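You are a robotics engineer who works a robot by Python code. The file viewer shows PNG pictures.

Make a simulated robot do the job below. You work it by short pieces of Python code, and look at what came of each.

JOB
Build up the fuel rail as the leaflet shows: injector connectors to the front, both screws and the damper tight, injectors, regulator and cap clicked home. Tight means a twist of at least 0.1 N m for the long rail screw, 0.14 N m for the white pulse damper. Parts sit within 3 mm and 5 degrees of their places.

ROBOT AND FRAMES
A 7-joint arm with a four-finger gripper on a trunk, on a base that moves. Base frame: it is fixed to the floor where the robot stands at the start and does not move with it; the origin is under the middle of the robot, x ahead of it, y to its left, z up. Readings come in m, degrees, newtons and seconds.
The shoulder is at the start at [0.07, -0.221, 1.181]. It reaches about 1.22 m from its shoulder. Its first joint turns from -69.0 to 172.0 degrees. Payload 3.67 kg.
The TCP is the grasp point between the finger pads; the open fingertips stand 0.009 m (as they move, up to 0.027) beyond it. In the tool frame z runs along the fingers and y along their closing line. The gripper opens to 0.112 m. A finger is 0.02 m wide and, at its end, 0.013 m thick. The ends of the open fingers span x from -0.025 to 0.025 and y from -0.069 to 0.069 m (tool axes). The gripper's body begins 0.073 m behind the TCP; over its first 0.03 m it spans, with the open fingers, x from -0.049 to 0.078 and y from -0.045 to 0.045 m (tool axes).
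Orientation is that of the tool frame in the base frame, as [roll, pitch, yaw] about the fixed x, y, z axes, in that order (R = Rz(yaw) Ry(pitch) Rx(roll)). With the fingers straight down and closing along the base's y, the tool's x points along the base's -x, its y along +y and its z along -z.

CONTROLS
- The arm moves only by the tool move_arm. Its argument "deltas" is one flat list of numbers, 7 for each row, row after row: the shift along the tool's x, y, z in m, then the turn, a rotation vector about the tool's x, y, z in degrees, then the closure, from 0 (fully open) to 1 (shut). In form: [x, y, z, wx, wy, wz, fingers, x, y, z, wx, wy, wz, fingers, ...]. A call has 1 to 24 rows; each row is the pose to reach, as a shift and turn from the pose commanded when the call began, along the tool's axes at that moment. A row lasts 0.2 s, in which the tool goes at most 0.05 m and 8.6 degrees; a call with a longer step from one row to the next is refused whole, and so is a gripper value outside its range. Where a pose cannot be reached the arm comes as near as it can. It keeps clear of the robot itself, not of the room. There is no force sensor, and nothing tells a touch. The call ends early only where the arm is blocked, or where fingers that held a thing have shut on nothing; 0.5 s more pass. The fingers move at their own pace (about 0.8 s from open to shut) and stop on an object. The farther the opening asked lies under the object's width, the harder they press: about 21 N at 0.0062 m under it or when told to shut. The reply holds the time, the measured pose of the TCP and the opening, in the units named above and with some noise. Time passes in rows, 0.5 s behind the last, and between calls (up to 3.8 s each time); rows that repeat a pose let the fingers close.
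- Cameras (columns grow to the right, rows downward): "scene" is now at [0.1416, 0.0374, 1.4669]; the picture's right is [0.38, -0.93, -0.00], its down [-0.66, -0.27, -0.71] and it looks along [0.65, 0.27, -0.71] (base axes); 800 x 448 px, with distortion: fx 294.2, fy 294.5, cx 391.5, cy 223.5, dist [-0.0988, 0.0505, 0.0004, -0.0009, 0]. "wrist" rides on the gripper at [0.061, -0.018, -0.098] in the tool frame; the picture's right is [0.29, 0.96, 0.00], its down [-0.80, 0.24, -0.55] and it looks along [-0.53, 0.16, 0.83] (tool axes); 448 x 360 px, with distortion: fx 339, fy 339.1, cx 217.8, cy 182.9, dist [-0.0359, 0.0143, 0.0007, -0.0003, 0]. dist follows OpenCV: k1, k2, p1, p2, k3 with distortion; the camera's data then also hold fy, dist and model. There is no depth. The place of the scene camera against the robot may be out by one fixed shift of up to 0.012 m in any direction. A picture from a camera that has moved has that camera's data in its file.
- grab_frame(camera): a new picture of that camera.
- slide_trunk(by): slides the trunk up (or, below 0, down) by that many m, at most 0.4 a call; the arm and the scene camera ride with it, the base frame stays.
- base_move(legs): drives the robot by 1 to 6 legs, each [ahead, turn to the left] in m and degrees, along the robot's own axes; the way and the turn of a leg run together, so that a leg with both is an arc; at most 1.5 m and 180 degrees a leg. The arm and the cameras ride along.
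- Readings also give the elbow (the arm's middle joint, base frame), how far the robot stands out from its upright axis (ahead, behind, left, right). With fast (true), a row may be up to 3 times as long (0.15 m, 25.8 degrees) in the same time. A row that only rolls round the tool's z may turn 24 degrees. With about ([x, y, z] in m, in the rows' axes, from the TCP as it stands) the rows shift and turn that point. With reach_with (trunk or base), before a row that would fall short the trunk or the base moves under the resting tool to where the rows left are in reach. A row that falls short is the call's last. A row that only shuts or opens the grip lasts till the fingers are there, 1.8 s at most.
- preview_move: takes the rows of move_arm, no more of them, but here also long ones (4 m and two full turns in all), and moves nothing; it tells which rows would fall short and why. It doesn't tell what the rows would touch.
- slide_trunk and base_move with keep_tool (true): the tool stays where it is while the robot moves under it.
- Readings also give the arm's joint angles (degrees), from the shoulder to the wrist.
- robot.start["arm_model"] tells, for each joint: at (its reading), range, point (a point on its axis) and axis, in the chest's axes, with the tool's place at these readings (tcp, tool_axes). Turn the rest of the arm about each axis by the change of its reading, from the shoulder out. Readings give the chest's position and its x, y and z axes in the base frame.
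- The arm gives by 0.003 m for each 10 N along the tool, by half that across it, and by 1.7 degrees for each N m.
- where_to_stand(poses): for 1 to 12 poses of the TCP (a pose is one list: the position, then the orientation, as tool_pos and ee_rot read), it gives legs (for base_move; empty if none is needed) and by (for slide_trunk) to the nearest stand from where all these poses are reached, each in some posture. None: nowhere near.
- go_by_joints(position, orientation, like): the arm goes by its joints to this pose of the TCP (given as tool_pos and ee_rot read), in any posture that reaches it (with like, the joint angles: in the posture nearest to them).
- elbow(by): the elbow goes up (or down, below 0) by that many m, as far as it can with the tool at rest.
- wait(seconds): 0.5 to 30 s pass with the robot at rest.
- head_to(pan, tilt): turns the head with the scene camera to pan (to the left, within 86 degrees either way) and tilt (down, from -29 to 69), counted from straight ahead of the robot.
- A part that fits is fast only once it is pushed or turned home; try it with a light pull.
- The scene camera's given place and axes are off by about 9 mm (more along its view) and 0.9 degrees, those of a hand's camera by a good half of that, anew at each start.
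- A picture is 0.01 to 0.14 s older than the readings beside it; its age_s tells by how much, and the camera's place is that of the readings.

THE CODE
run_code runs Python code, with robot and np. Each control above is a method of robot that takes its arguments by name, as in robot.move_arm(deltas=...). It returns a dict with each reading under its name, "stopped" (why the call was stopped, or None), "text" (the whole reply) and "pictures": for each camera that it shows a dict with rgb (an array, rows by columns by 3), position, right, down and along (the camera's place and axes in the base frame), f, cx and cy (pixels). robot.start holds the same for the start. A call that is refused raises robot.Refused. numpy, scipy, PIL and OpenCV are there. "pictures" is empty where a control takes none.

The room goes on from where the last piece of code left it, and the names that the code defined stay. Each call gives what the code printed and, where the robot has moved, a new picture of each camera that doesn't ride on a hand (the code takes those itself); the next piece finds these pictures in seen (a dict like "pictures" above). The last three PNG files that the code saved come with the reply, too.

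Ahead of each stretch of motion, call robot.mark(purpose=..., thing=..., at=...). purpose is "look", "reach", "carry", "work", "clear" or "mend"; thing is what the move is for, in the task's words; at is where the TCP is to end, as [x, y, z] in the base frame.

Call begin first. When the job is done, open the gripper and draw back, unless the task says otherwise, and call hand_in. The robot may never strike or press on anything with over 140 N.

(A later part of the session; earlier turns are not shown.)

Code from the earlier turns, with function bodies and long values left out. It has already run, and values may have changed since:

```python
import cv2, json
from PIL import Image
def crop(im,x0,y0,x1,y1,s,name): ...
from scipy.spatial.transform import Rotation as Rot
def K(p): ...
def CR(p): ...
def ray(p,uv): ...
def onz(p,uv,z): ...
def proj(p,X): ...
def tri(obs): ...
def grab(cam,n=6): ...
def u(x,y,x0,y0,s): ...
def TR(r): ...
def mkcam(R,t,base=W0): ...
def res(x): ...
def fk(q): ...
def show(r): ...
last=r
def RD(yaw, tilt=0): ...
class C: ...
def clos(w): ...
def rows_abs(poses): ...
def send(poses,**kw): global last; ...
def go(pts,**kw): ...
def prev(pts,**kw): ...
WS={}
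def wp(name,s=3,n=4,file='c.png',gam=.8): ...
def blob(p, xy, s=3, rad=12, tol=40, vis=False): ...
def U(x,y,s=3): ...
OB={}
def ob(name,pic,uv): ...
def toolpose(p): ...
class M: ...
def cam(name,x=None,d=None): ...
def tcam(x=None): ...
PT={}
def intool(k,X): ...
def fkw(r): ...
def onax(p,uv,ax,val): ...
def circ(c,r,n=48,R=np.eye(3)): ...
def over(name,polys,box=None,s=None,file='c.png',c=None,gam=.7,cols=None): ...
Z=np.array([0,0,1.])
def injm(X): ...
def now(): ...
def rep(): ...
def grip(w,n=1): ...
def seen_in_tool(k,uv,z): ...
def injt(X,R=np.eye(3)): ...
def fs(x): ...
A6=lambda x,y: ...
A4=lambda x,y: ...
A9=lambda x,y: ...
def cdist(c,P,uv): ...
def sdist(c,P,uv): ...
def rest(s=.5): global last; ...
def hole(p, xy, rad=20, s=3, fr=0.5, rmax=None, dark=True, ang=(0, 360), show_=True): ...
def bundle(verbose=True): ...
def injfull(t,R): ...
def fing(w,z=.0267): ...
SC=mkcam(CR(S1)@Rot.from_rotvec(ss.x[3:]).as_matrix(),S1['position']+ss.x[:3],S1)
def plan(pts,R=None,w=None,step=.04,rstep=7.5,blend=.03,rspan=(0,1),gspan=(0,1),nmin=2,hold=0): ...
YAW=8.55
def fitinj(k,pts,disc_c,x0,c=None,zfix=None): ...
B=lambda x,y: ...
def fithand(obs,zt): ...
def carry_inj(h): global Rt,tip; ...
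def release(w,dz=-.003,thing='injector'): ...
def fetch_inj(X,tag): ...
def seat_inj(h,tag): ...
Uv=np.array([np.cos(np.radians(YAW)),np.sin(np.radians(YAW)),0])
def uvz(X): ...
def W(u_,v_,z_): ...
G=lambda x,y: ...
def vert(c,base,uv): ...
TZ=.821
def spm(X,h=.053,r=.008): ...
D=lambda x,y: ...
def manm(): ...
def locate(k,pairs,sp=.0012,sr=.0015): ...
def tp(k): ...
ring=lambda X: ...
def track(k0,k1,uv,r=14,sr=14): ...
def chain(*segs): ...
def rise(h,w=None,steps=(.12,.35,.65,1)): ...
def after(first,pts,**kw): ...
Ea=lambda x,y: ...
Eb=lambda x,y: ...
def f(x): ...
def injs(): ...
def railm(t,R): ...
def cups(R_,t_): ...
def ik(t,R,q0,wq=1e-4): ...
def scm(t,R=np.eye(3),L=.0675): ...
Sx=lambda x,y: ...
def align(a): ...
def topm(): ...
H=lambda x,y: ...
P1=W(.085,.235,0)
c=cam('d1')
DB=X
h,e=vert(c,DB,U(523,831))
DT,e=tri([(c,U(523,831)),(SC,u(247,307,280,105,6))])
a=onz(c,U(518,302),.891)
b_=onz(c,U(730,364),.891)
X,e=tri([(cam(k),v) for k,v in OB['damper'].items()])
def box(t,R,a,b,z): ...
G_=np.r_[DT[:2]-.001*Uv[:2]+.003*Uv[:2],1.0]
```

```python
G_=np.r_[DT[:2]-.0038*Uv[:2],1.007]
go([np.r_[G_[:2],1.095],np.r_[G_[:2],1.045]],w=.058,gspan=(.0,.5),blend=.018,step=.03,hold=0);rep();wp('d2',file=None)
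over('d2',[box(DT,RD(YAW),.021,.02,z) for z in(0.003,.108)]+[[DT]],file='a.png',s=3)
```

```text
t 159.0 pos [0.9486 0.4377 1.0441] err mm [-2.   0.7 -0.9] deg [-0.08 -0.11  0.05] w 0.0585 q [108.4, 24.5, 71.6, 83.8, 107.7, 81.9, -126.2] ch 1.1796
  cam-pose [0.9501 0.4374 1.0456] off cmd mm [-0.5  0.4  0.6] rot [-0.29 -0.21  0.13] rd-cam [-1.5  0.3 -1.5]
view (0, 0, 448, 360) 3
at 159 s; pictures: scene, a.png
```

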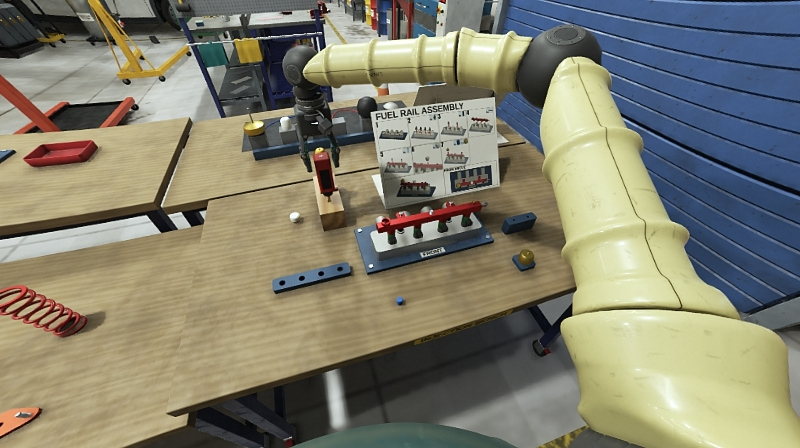

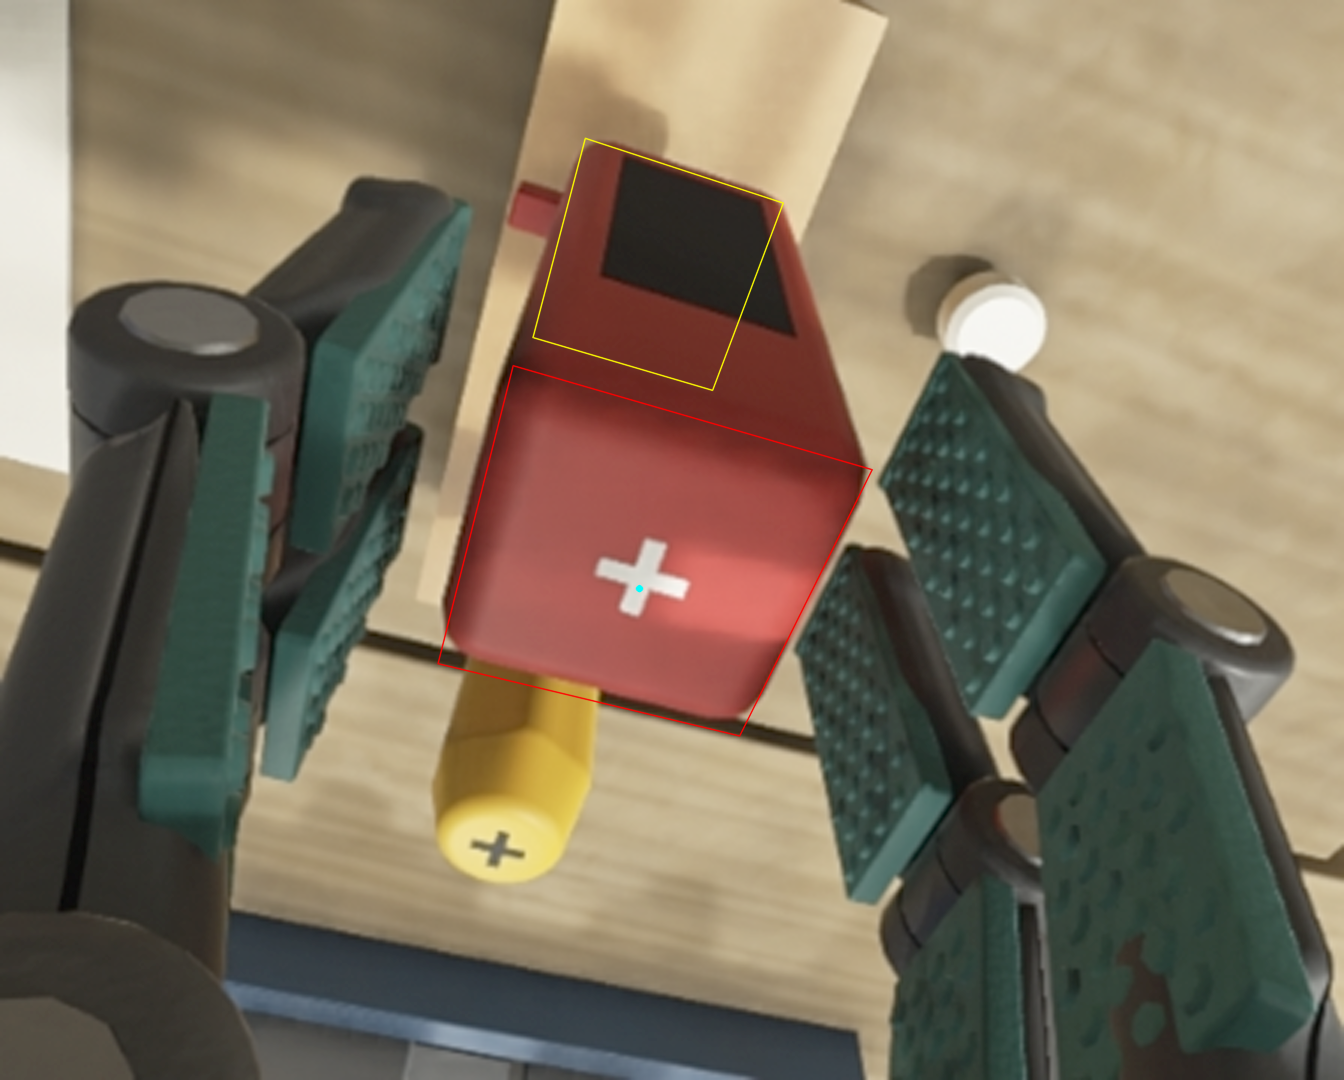

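```python
DT,e=tri([(cam('d1'),U(523,831)),(cam('d2'),U(643,578))]);print(DT,e)
e=seen_in_tool('d2',U(643,578),DT[2]);print(e)
d=np.array([e[0]+.0035,e[1],0])
go([C.t+C.R@d-(e[2]+.037)*Z],w=.052,step=.015,hold=1);rep();wp('d3',file='b.png',s=2)
DRV_CMD=(C.t.copy(),C.R.copy())
grip(.028);rep();wp('d4',file='a.png');
```

```text
[0.9507 0.4365 1.0482] [array([-0.2, -0.1]), array([0.4, 0.2])]
[-0.0004 -0.0011 -0.0026]
t 160.2 pos [0.9458 0.4364 1.0111] err mm [-1.9  0.9  0.5] deg [-0.08 -0.11  0.05] w 0.0527 q [106.8, 24.9, 70.6, 85.0, 106.3, 79.7, -125.5] ch 1.1796
  cam-pose [0.9475 0.4375 1.0125] off cmd mm [-0.1  2.   2. ] rot [-0.16 -0.19  0.17] rd-cam [-1.7 -1.1 -1.4]
t 161.2 pos [0.9472 0.4367 1.0113] err mm [-0.5  1.2  0.7] deg [ 0.01 -0.1   0.05] w 0.0422 q [106.8, 24.9, 70.7, 84.9, 106.3, 79.7, -125.6] ch 1.1796
  cam-pose [0.9474 0.435  1.0136] off cmd mm [-0.3 -0.4  3. ] rot [-0.16 -0.13  0.12] rd-cam [-0.2  1.7 -2.3]
at 161 s; pictures: scene, b.png, a.png
```

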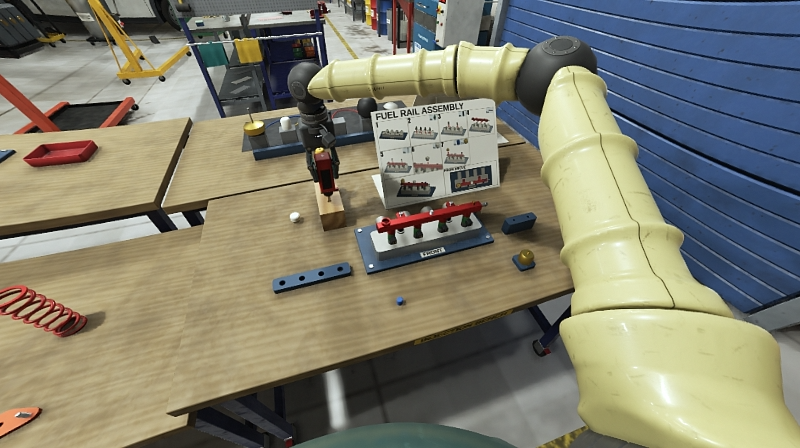

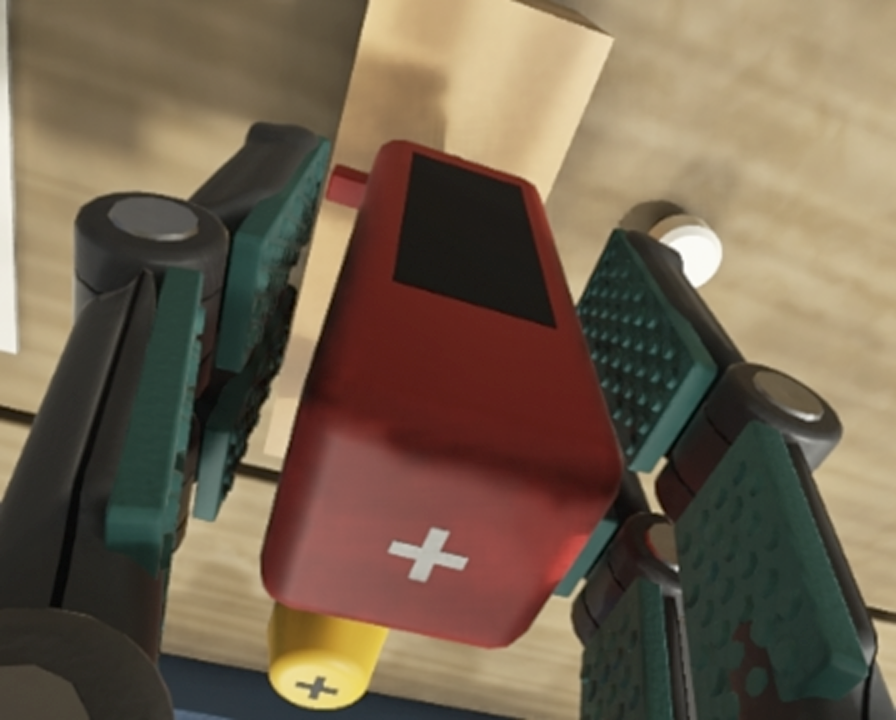

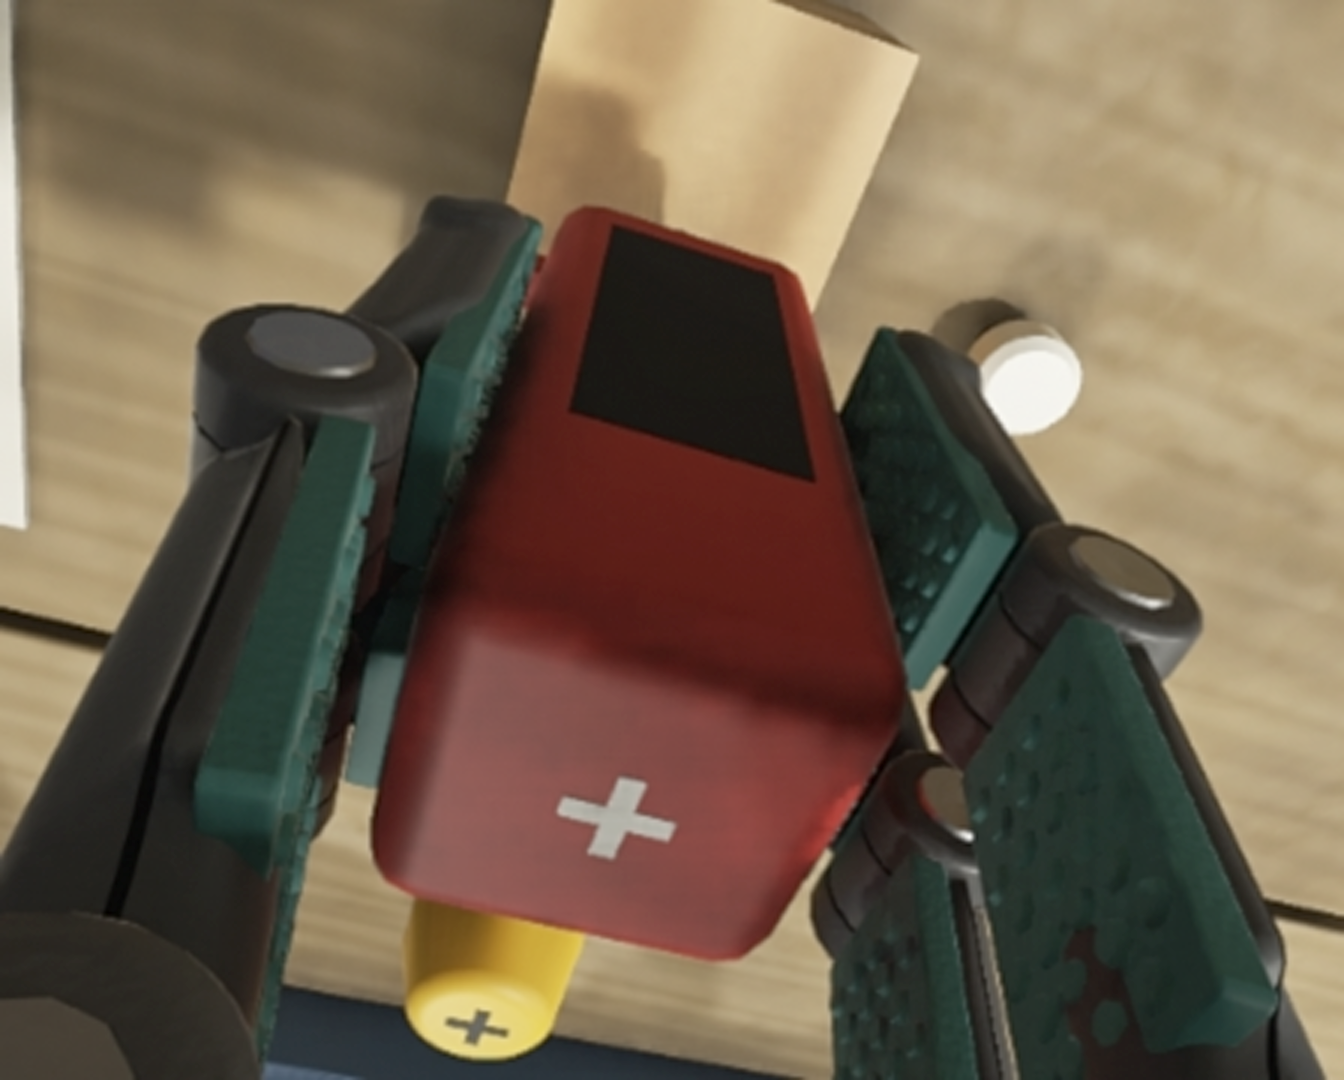

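```python
robot.mark(purpose='carry',thing='cordless screwdriver',at=[float(x) for x in W(.03,.072,.24)])
go([C.t+.085*Z],step=.014);R_,t_=rep();wp('d5',file='a.png')
track('d4','d5',U(617,818),r=22);track('d4','d5',U(612,228),r=10)
S10=grab('scene',8);crop(S10['rgb'],295,120,360,225,10,'b.png')
```

```text
t 163.9 pos [0.947  0.4344 1.0958] err mm [-0.7 -1.1  0.2] deg [-0.08 -0.11  0.05] w 0.0422 q [111.2, 24.6, 73.0, 82.8, 110.0, 85.1, -127.1] ch 1.1796
  cam-pose [0.949  0.4349 1.097 ] off cmd mm [ 1.3 -0.6  1.5] rot [-0.19 -0.08  0.13] rd-cam [-2.  -0.5 -1.2]
track [ 1.3 -0.1] 0.99
track [-0.2 -0.1] 0.96
at 164 s; pictures: scene, a.png, b.png
```

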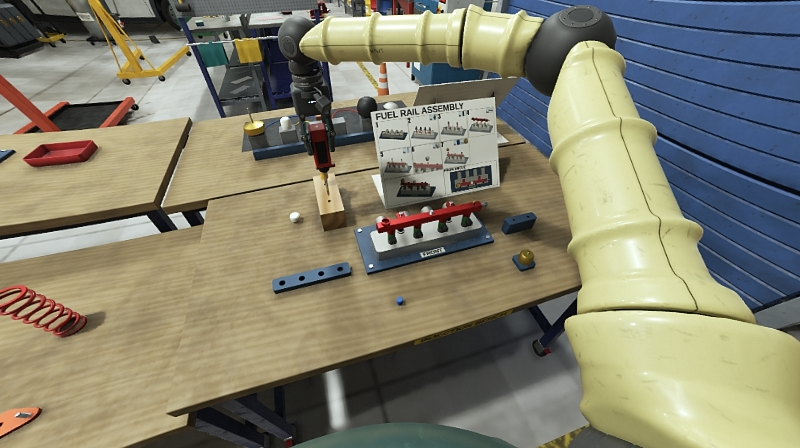

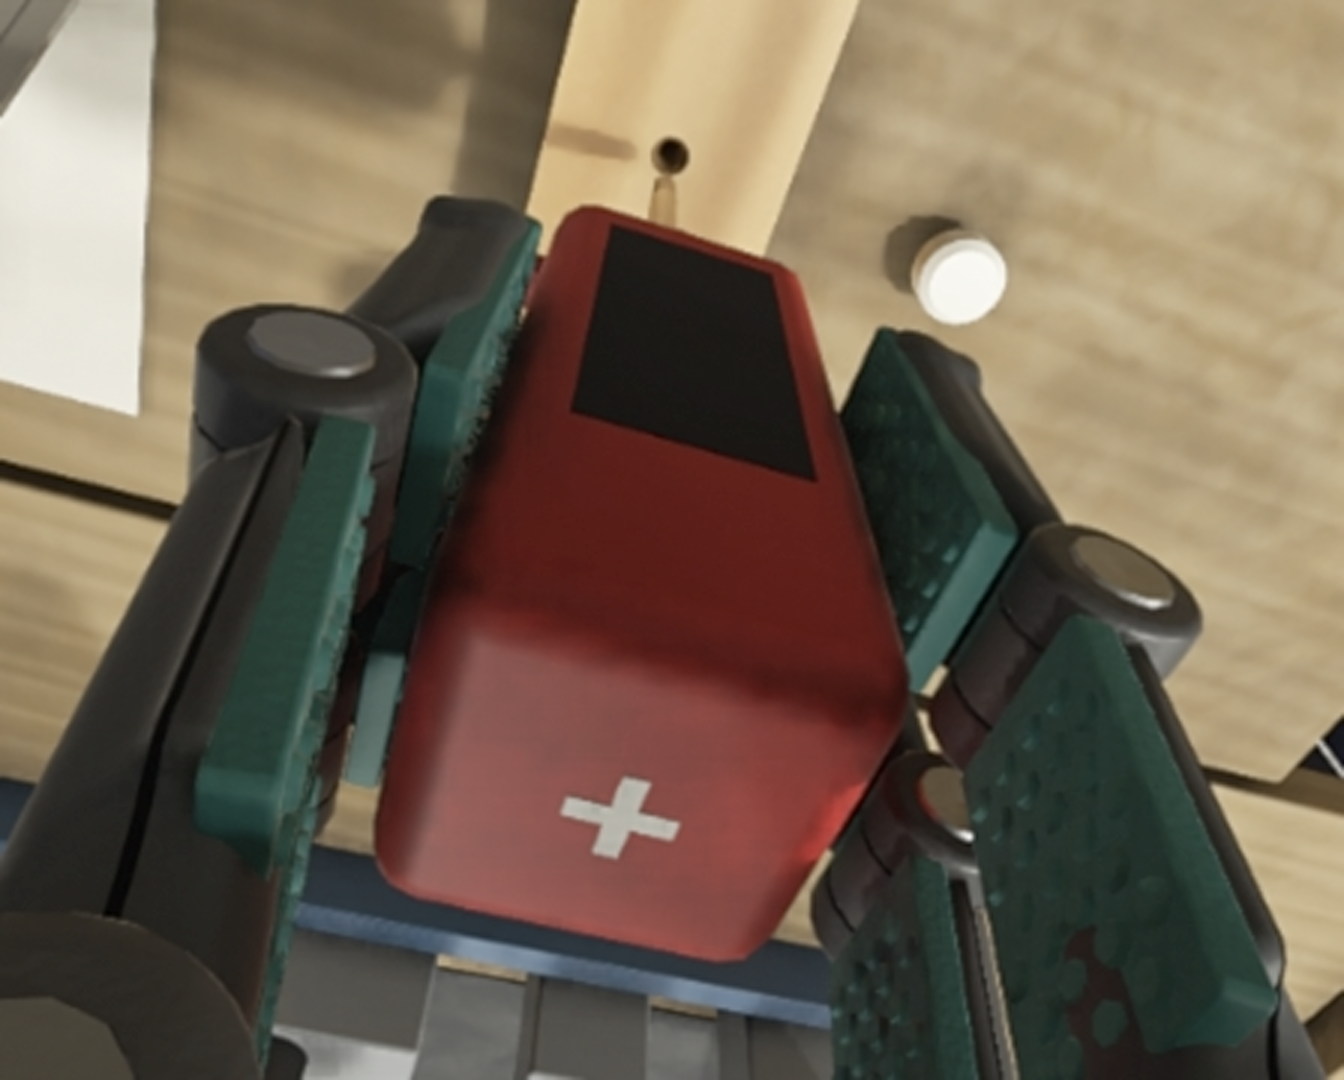

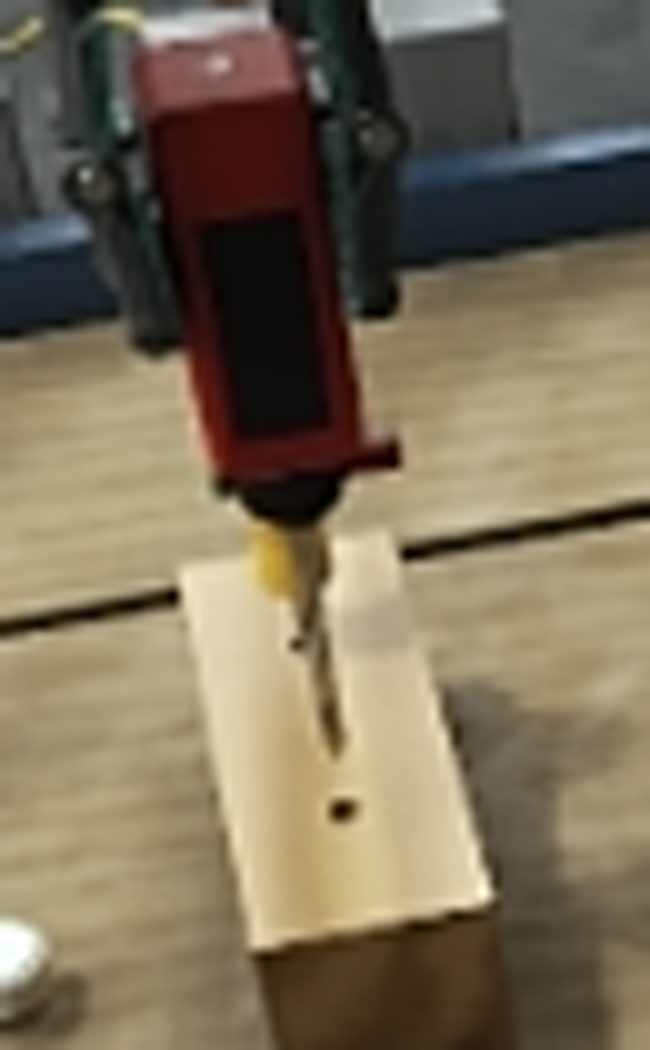

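```python
over('d5',[],(205,40,241,80),s=24,file='a.png',gam=1.6)
Xh,e=tri([(cam('d5'),U(671,156)),(SC,u(342,810,295,120,10))]);print('hole',Xh,e,DB)
X,e=tri([(cam('d5'),U(665,179)),(SC,u(336,763,295,120,10))]);R_,t_=tp('d5');print(X,e,R_.T@(X-t_))
dtop=onax(tcam(),U(621,818),2,-.0358);print(dtop)
```

```text
view (205, 40, 241, 80) 24
hole [0.9505 0.4392 0.8915] [array([0.7, 0.3]), array([ 0.2, -0. ])] [0.951  0.4384 0.8914]
[0.9534 0.4386 0.9073] [array([0.6, 0.3]), array([ 0.2, -0. ])] [-0.0048  0.0037  0.1897]
[-0.0014 -0.0021 -0.0358]
at 164 s; pictures: a.png
```

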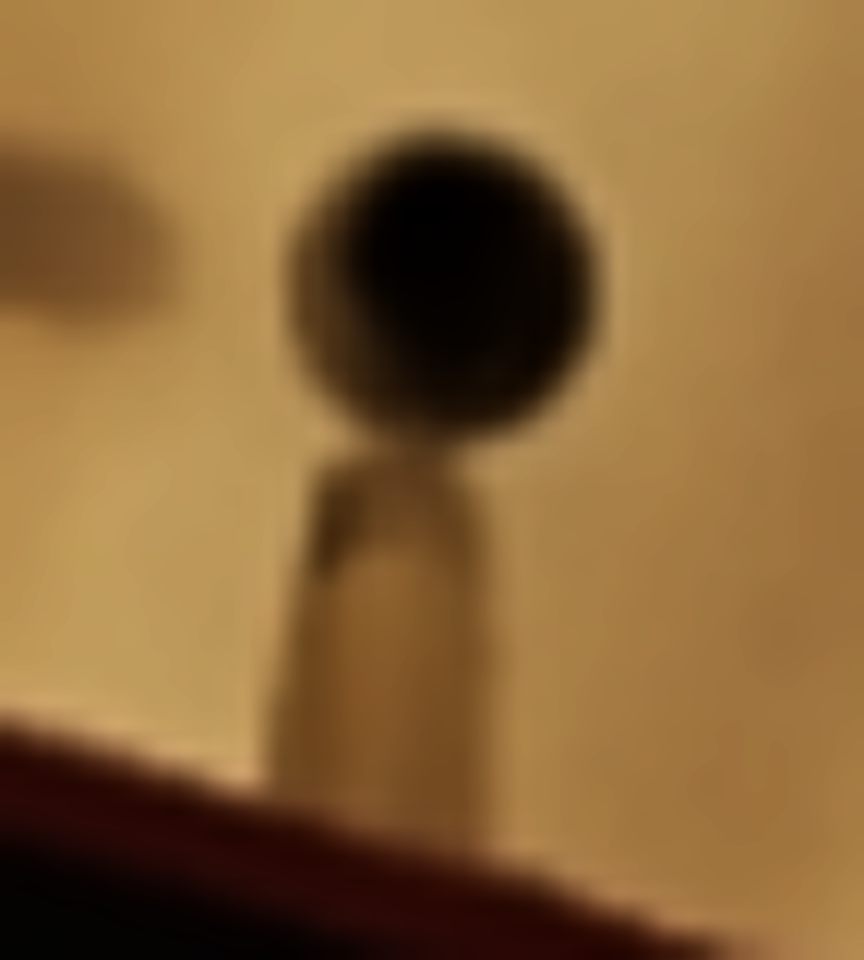

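```python
dtip=onax(tcam(),u(402,492,205,40,24),2,.1895);print(dtip)
Rd=align(dtip-dtop);Rt=RD(YAW)@Rd.T
SH={'L':W(.0330,.0720,.0695),'R':W(.0330,-.0718,.0695)}
tg=SH['L']+.008*Z-Rt@dtip+[0.0003,.0005,-.0012]
Rc=Rot.from_rotvec([.003,-.001,0]).as_matrix()@Rt
go([np.r_[C.t[:2],1.16],np.r_[tg[:2],1.175],tg],R=Rc,blend=.03,step=.035,hold=2);R_,t_=rep();print(uvz(t_+R_@dtip));wp('e1',file=None)
def topm(): return [circ(SH[k],.0046) for k in SH]+[circ(W(0,.0004,.0868),.004),circ(W(0,.1224,.085),.01),circ(W(0,-.1218,.0887),.003)]
over('e1',topm(),s=3,file='a.png');over('e1',[],(200,35,245,80),file='b.png',s=20,gam=1)
S11=grab('scene',8);over(S11,[[t_+R_@dtip],circ(SH['L'],.0055)],(380,185,425,230),c=SC,file='c.png',s=18)
```

```text
[-0.0052  0.0032  0.1895]
t 167.5 pos [0.8135 0.2461 1.1338] err mm [-1.  -2.1 -1.9] deg [ 0.23 -0.16  0.16] w 0.0422 q [119.7, 48.8, 72.5, 109.7, 109.8, 90.1, -123.8] ch 1.1798
  cam-pose [0.8149 0.2472 1.1369] off cmd mm [ 0.4 -1.   1.2] rot [ 0.04 -0.19  0.14] rd-cam [-1.4 -1.1 -3.1]
[0.0345 0.072  0.0775]
view (0, 0, 448, 360) 3
view (200, 35, 245, 80) 20
view (380, 185, 425, 230) 18
at 168 s; pictures: scene, a.png, b.png, c.png
```

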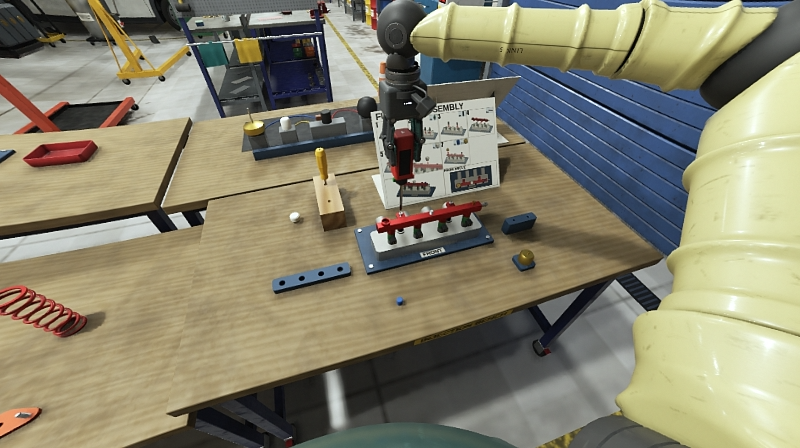

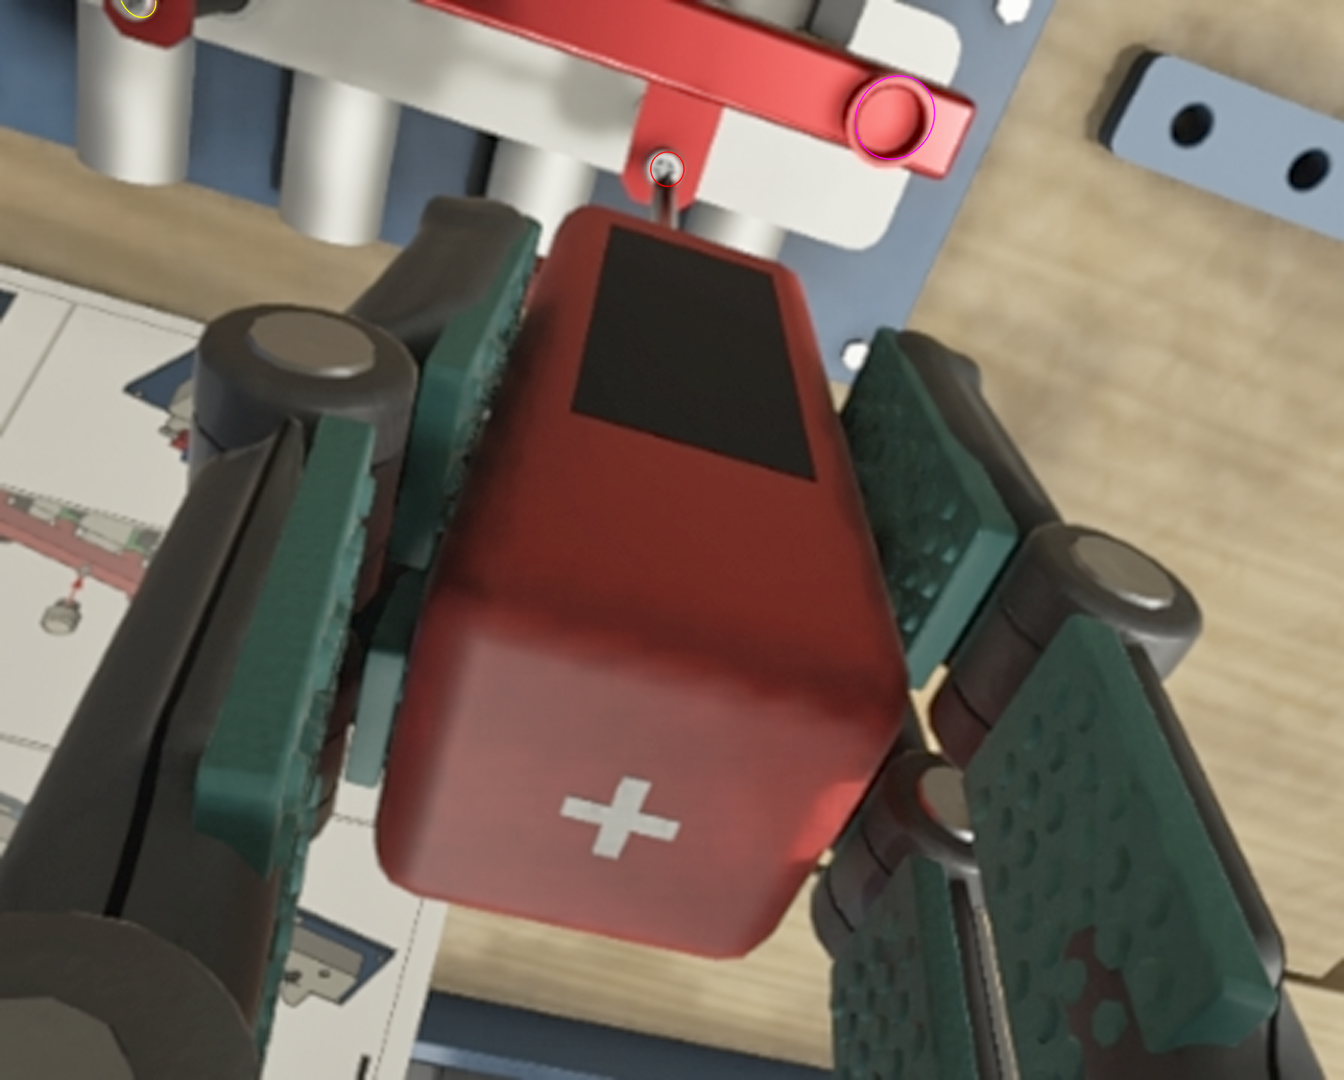

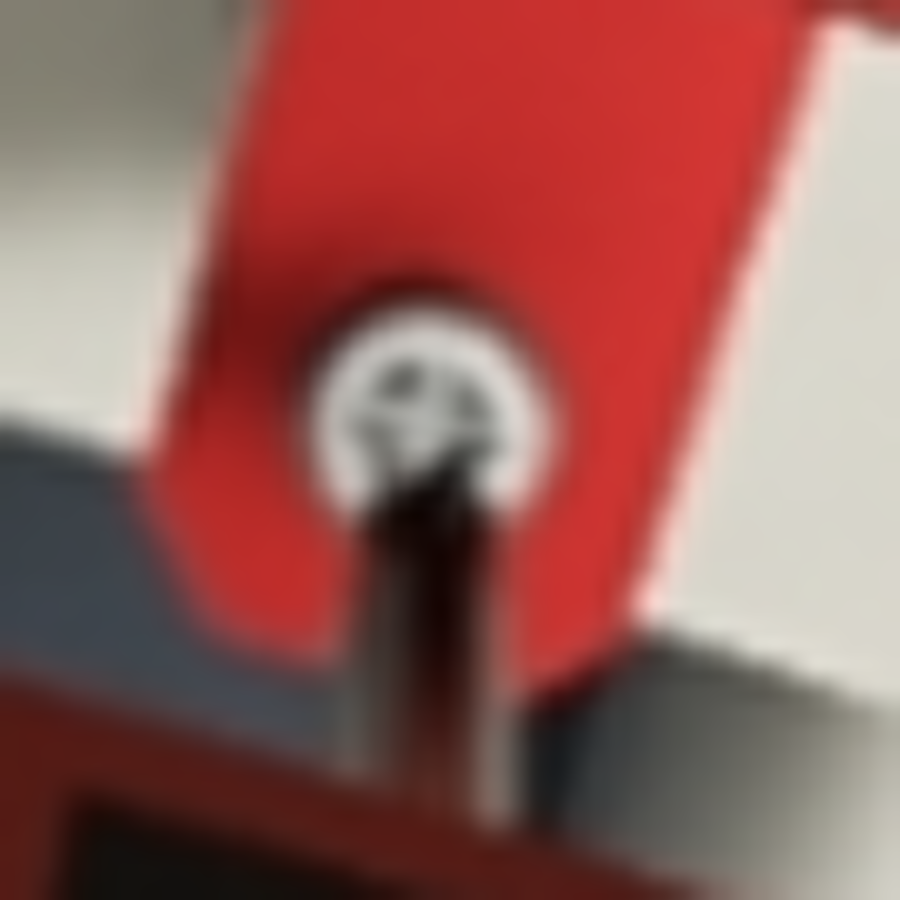

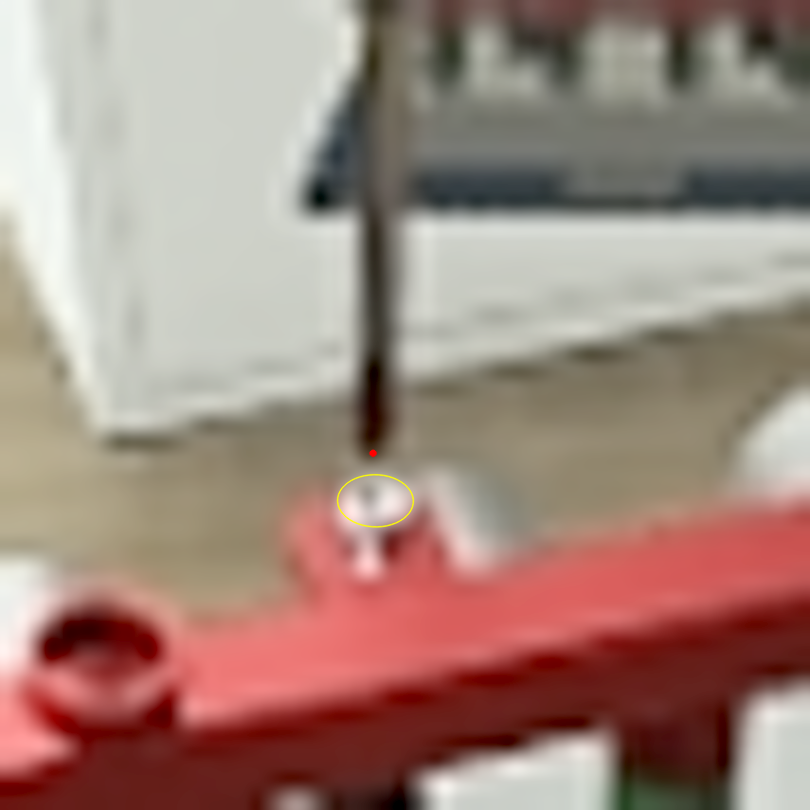

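```python
J=lambda x,y:u(x,y,200,35,20)
R_,t_=tp('e1');Xh=onz(cam('e1'),J(427,428),SH['L'][2]);dtip=onax(tcam(),J(433,508),2,.1895);e=Xh-(t_+R_@dtip);print(e,uvz(Xh))
robot.mark(purpose='work',thing='long rail screw',at=[float(x) for x in C.t-.015*Z])
c=np.r_[e[:2],0]*.9
go([C.t+c-.003*Z,C.t+c+(e[2]-.006)*Z],step=.004,blend=.0015,hold=1);R_,t_=rep();print(uvz(t_+R_@dtip));wp('e2',file=None)
over('e2',[],(200,35,245,80),file='b.png',s=20,gam=1)
S12=grab('scene',8);over(S12,[[t_+R_@dtip],circ(SH['L'],.0055)],(380,185,425,230),c=SC,file='c.png',s=18)
track('e1','e2',U(621,818),r=22);track('e1','e2',U(612,228),r=10);
```

```text
[-0.0011 -0.0009 -0.008 ] [0.0333 0.0711 0.0695]
t 169.0 pos [0.8123 0.2451 1.1223] err mm [-1.3 -2.2  0.6] deg [ 0.29 -0.56  0.16] w 0.0422 q [119.2, 49.2, 72.1, 110.6, 108.9, 89.0, -123.5] ch 1.1799
  cam-pose [0.814  0.2466 1.1244] off cmd mm [ 0.4 -0.8  2.7] rot [ 0.11 -0.52  0.21] rd-cam [-1.7 -1.5 -2.1]
[0.0346 0.0715 0.065 ]
view (200, 35, 245, 80) 20
view (380, 185, 425, 230) 18
track [ 0. -0.] 1.0
track [-0.9  0.4] 0.92
at 169 s; pictures: scene, b.png, c.png
```

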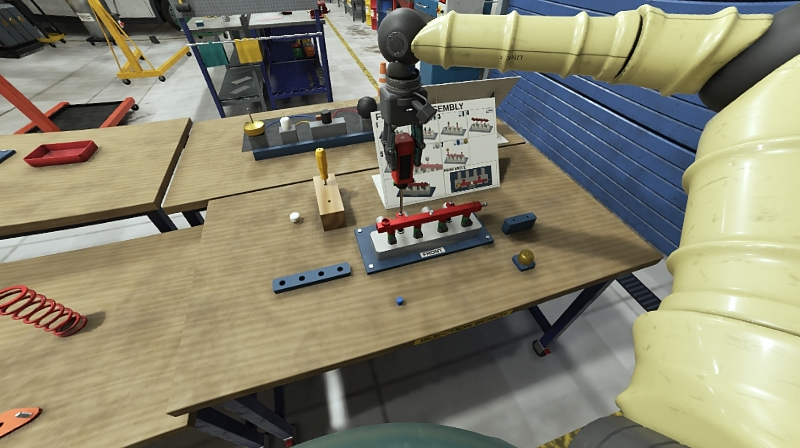

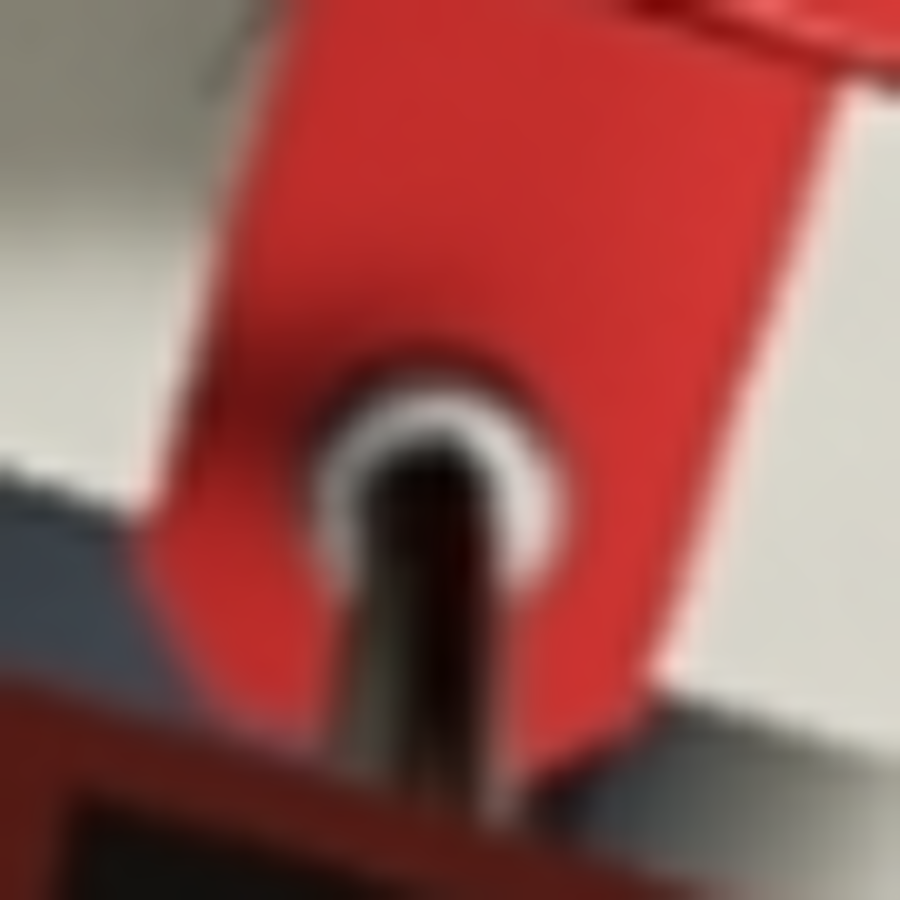

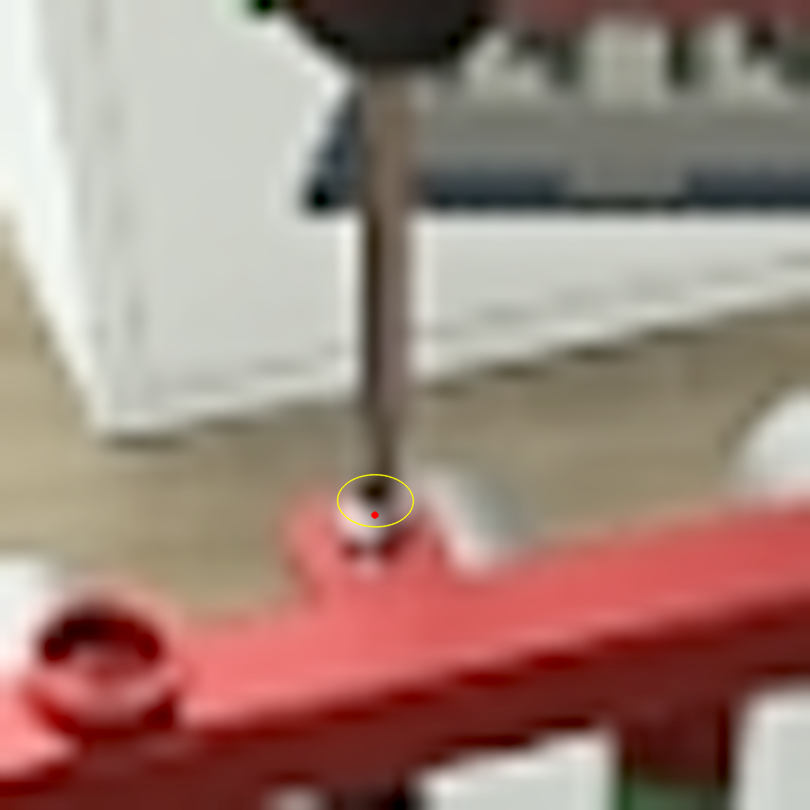

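```python
t=C.t.copy()
send([(t-.001*k*Z,C.R,C.g) for k in(1,2,3,4,5,5,5)]);R_,t_=rep();print(uvz(t_+R_@dtip));wp('e3',file=None)
over('e3',[],(200,35,245,80),file='b.png',s=20,gam=1)
S13=grab('scene',8)
def strip(ps,box,s,file,gam=1.):
    a=np.hstack([cv2.resize((WS[p] if isinstance(p,str) else p)['rgb'][box[1]:box[3],box[0]:box[2]],None,fx=s,fy=s,interpolation=cv2.INTER_CUBIC) for p in ps]);Image.fromarray((255*(a/255.)**gam).astype(np.uint8)).save(file)
strip([S11,S12,S13],(390,180,412,225),20,'c.png')
track('e1','e3',U(621,818),r=22);track('e1','e3',U(612,228),r=10);
```

```text
t 170.5 pos [0.8133 0.2469 1.1217] err mm [-0.3 -0.4  5. ] deg [-0.27 -0.24  0.26] w 0.0422 q [119.1, 48.7, 71.9, 110.2, 108.9, 89.3, -123.5] ch 1.1798
  cam-pose [0.8146 0.249  1.1225] off cmd mm [1.  1.7 5.9] rot [-0.34 -0.25  0.11] rd-cam [-1.3 -2.1 -0.8]
[0.0344 0.0725 0.0632]
view (200, 35, 245, 80) 20
track [ 0. -0.] 1.0
track [-0.9  0.4] 0.9
at 173 s; pictures: scene, b.png, c.png
```

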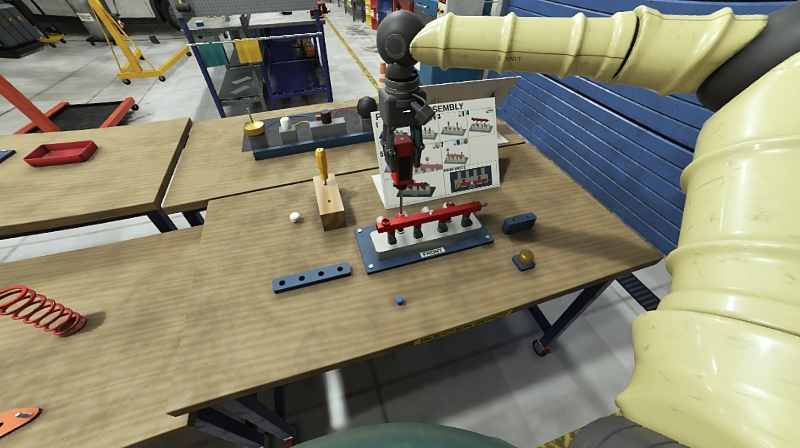

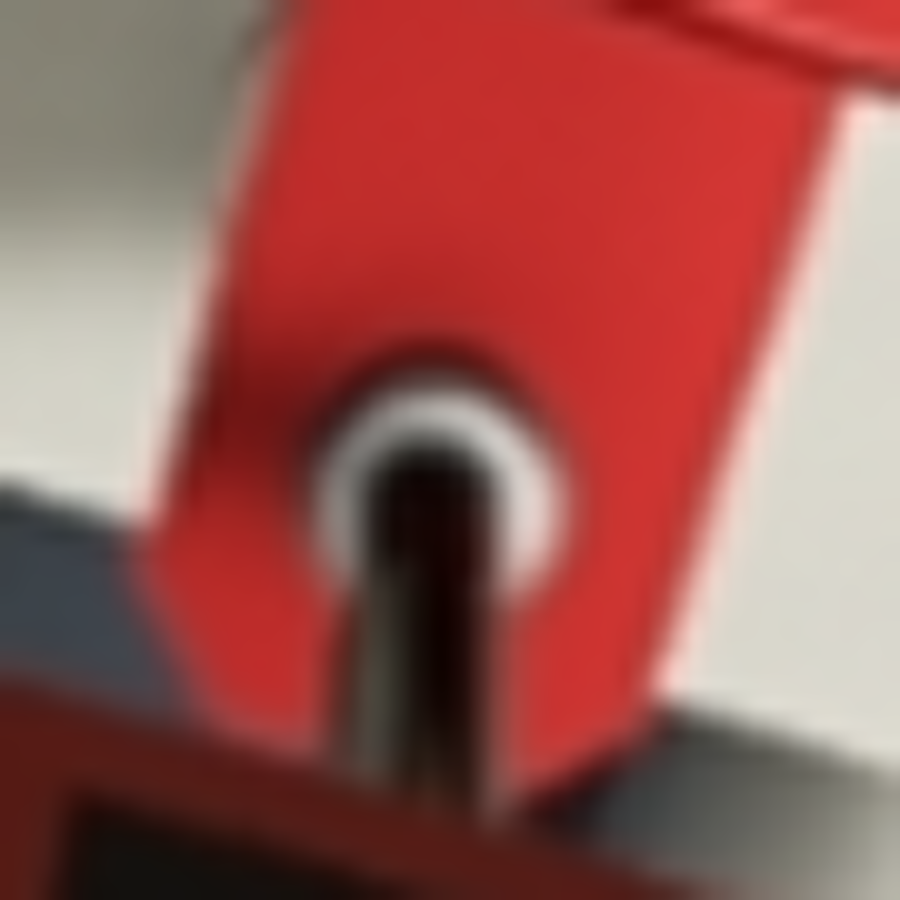

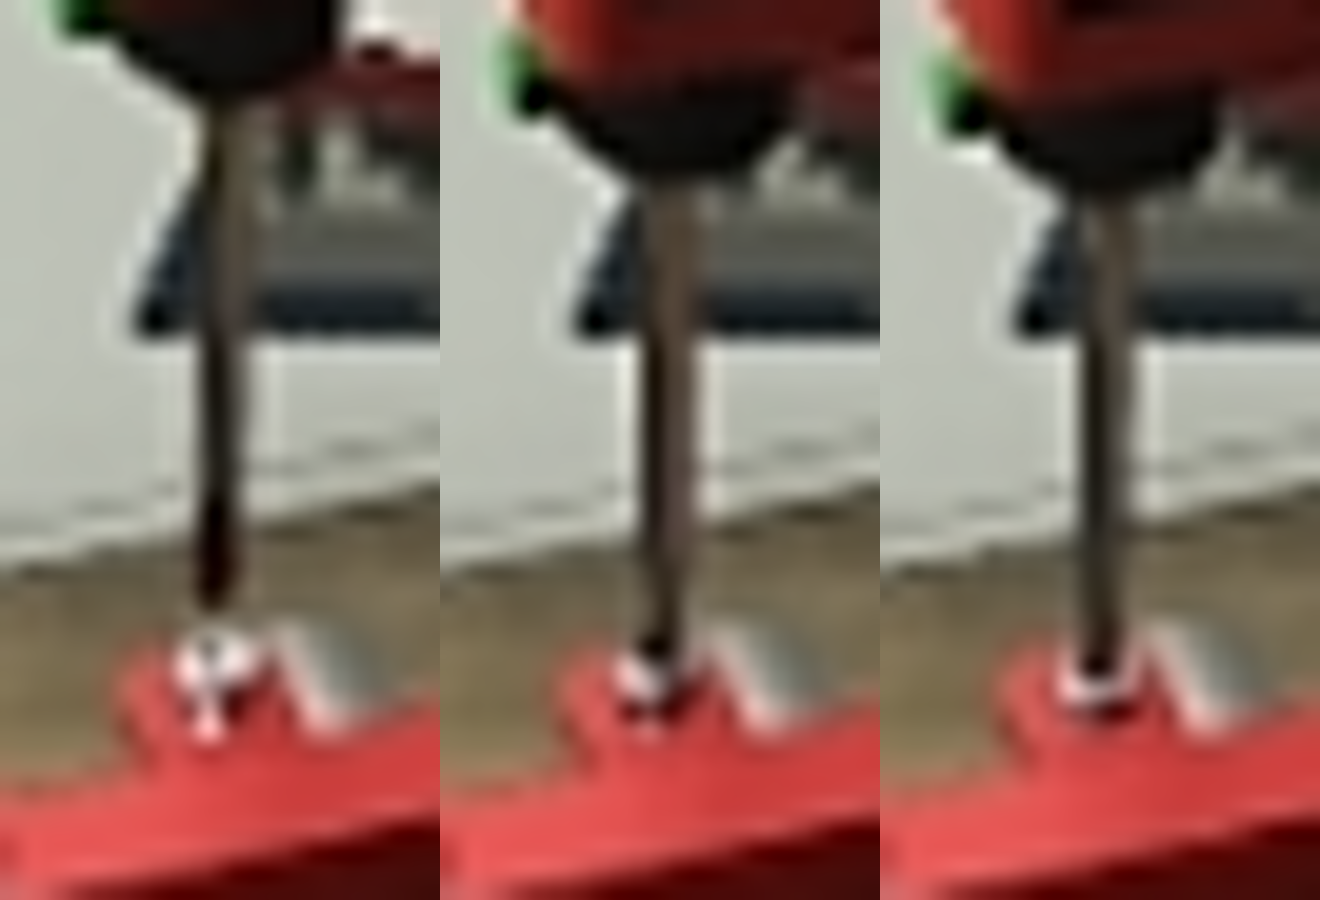

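```python
wp('e4',file=None);S14=grab('scene',8)
R_,t_=rest(.5);print(uvz(t_+R_@dtip));wp('e5',file=None);S15=grab('scene',8)
strip([S13,S14,S15],(390,180,412,225),20,'c.png')
strip(['e3','e4','e5'],(205,40,240,80),12,'b.png',gam=.7)
for k in('e1','e2','e3','e4','e5'): print(k,toolpose(WS[k])[1],Rot.from_matrix(toolpose(WS[k])[0]@C.R.T).as_rotvec(degrees=True))
for k in('e2','e4','e5'):
    track('e3',k,U(900,125),r=18);track('e3',k,U(320,235),r=18);track('e3',k,U(1210,130),r=18)
```

```text
t 179.4 [0.8131, 0.2469, 1.1179] [-178.6, -0.6, -171.2] 0.0422 [118.9, 48.9, 71.8, 110.5, 108.7, 88.9, -123.4]
  cam-pose [0.8134 0.2486 1.1192] off cmd mm [-0.1  1.3  2.5] rot [-0.2  -0.34  0.09] rd-cam [-0.3 -1.7 -1.3]
[0.0336 0.0727 0.0598]
e1 [0.8149 0.2472 1.1369] [ 0.0387 -0.1943  0.1397]
e2 [0.814  0.2466 1.1244] [ 0.1062 -0.5232  0.2128]
e3 [0.8135 0.2482 1.122 ] [-0.2204 -0.4835  0.1769]
e4 [0.8127 0.2485 1.12  ] [-0.2752 -0.349   0.1671]
e5 [0.8134 0.2486 1.1192] [-0.196  -0.3437  0.0924]
track [-0.4 -0.3] 0.98
track [-0.  -0.5] 1.0
track [-1.5 -0.7] 0.99
track [0.6 0.7] 0.98
track [-0.9  1. ] 1.0
track [0.9 0.5] 0.99
track [0.8 0.8] 0.99
track [-1.1  1.1] 1.0
track [1.  0.7] 1.0
at 179 s; pictures: scene, c.png, b.png
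```

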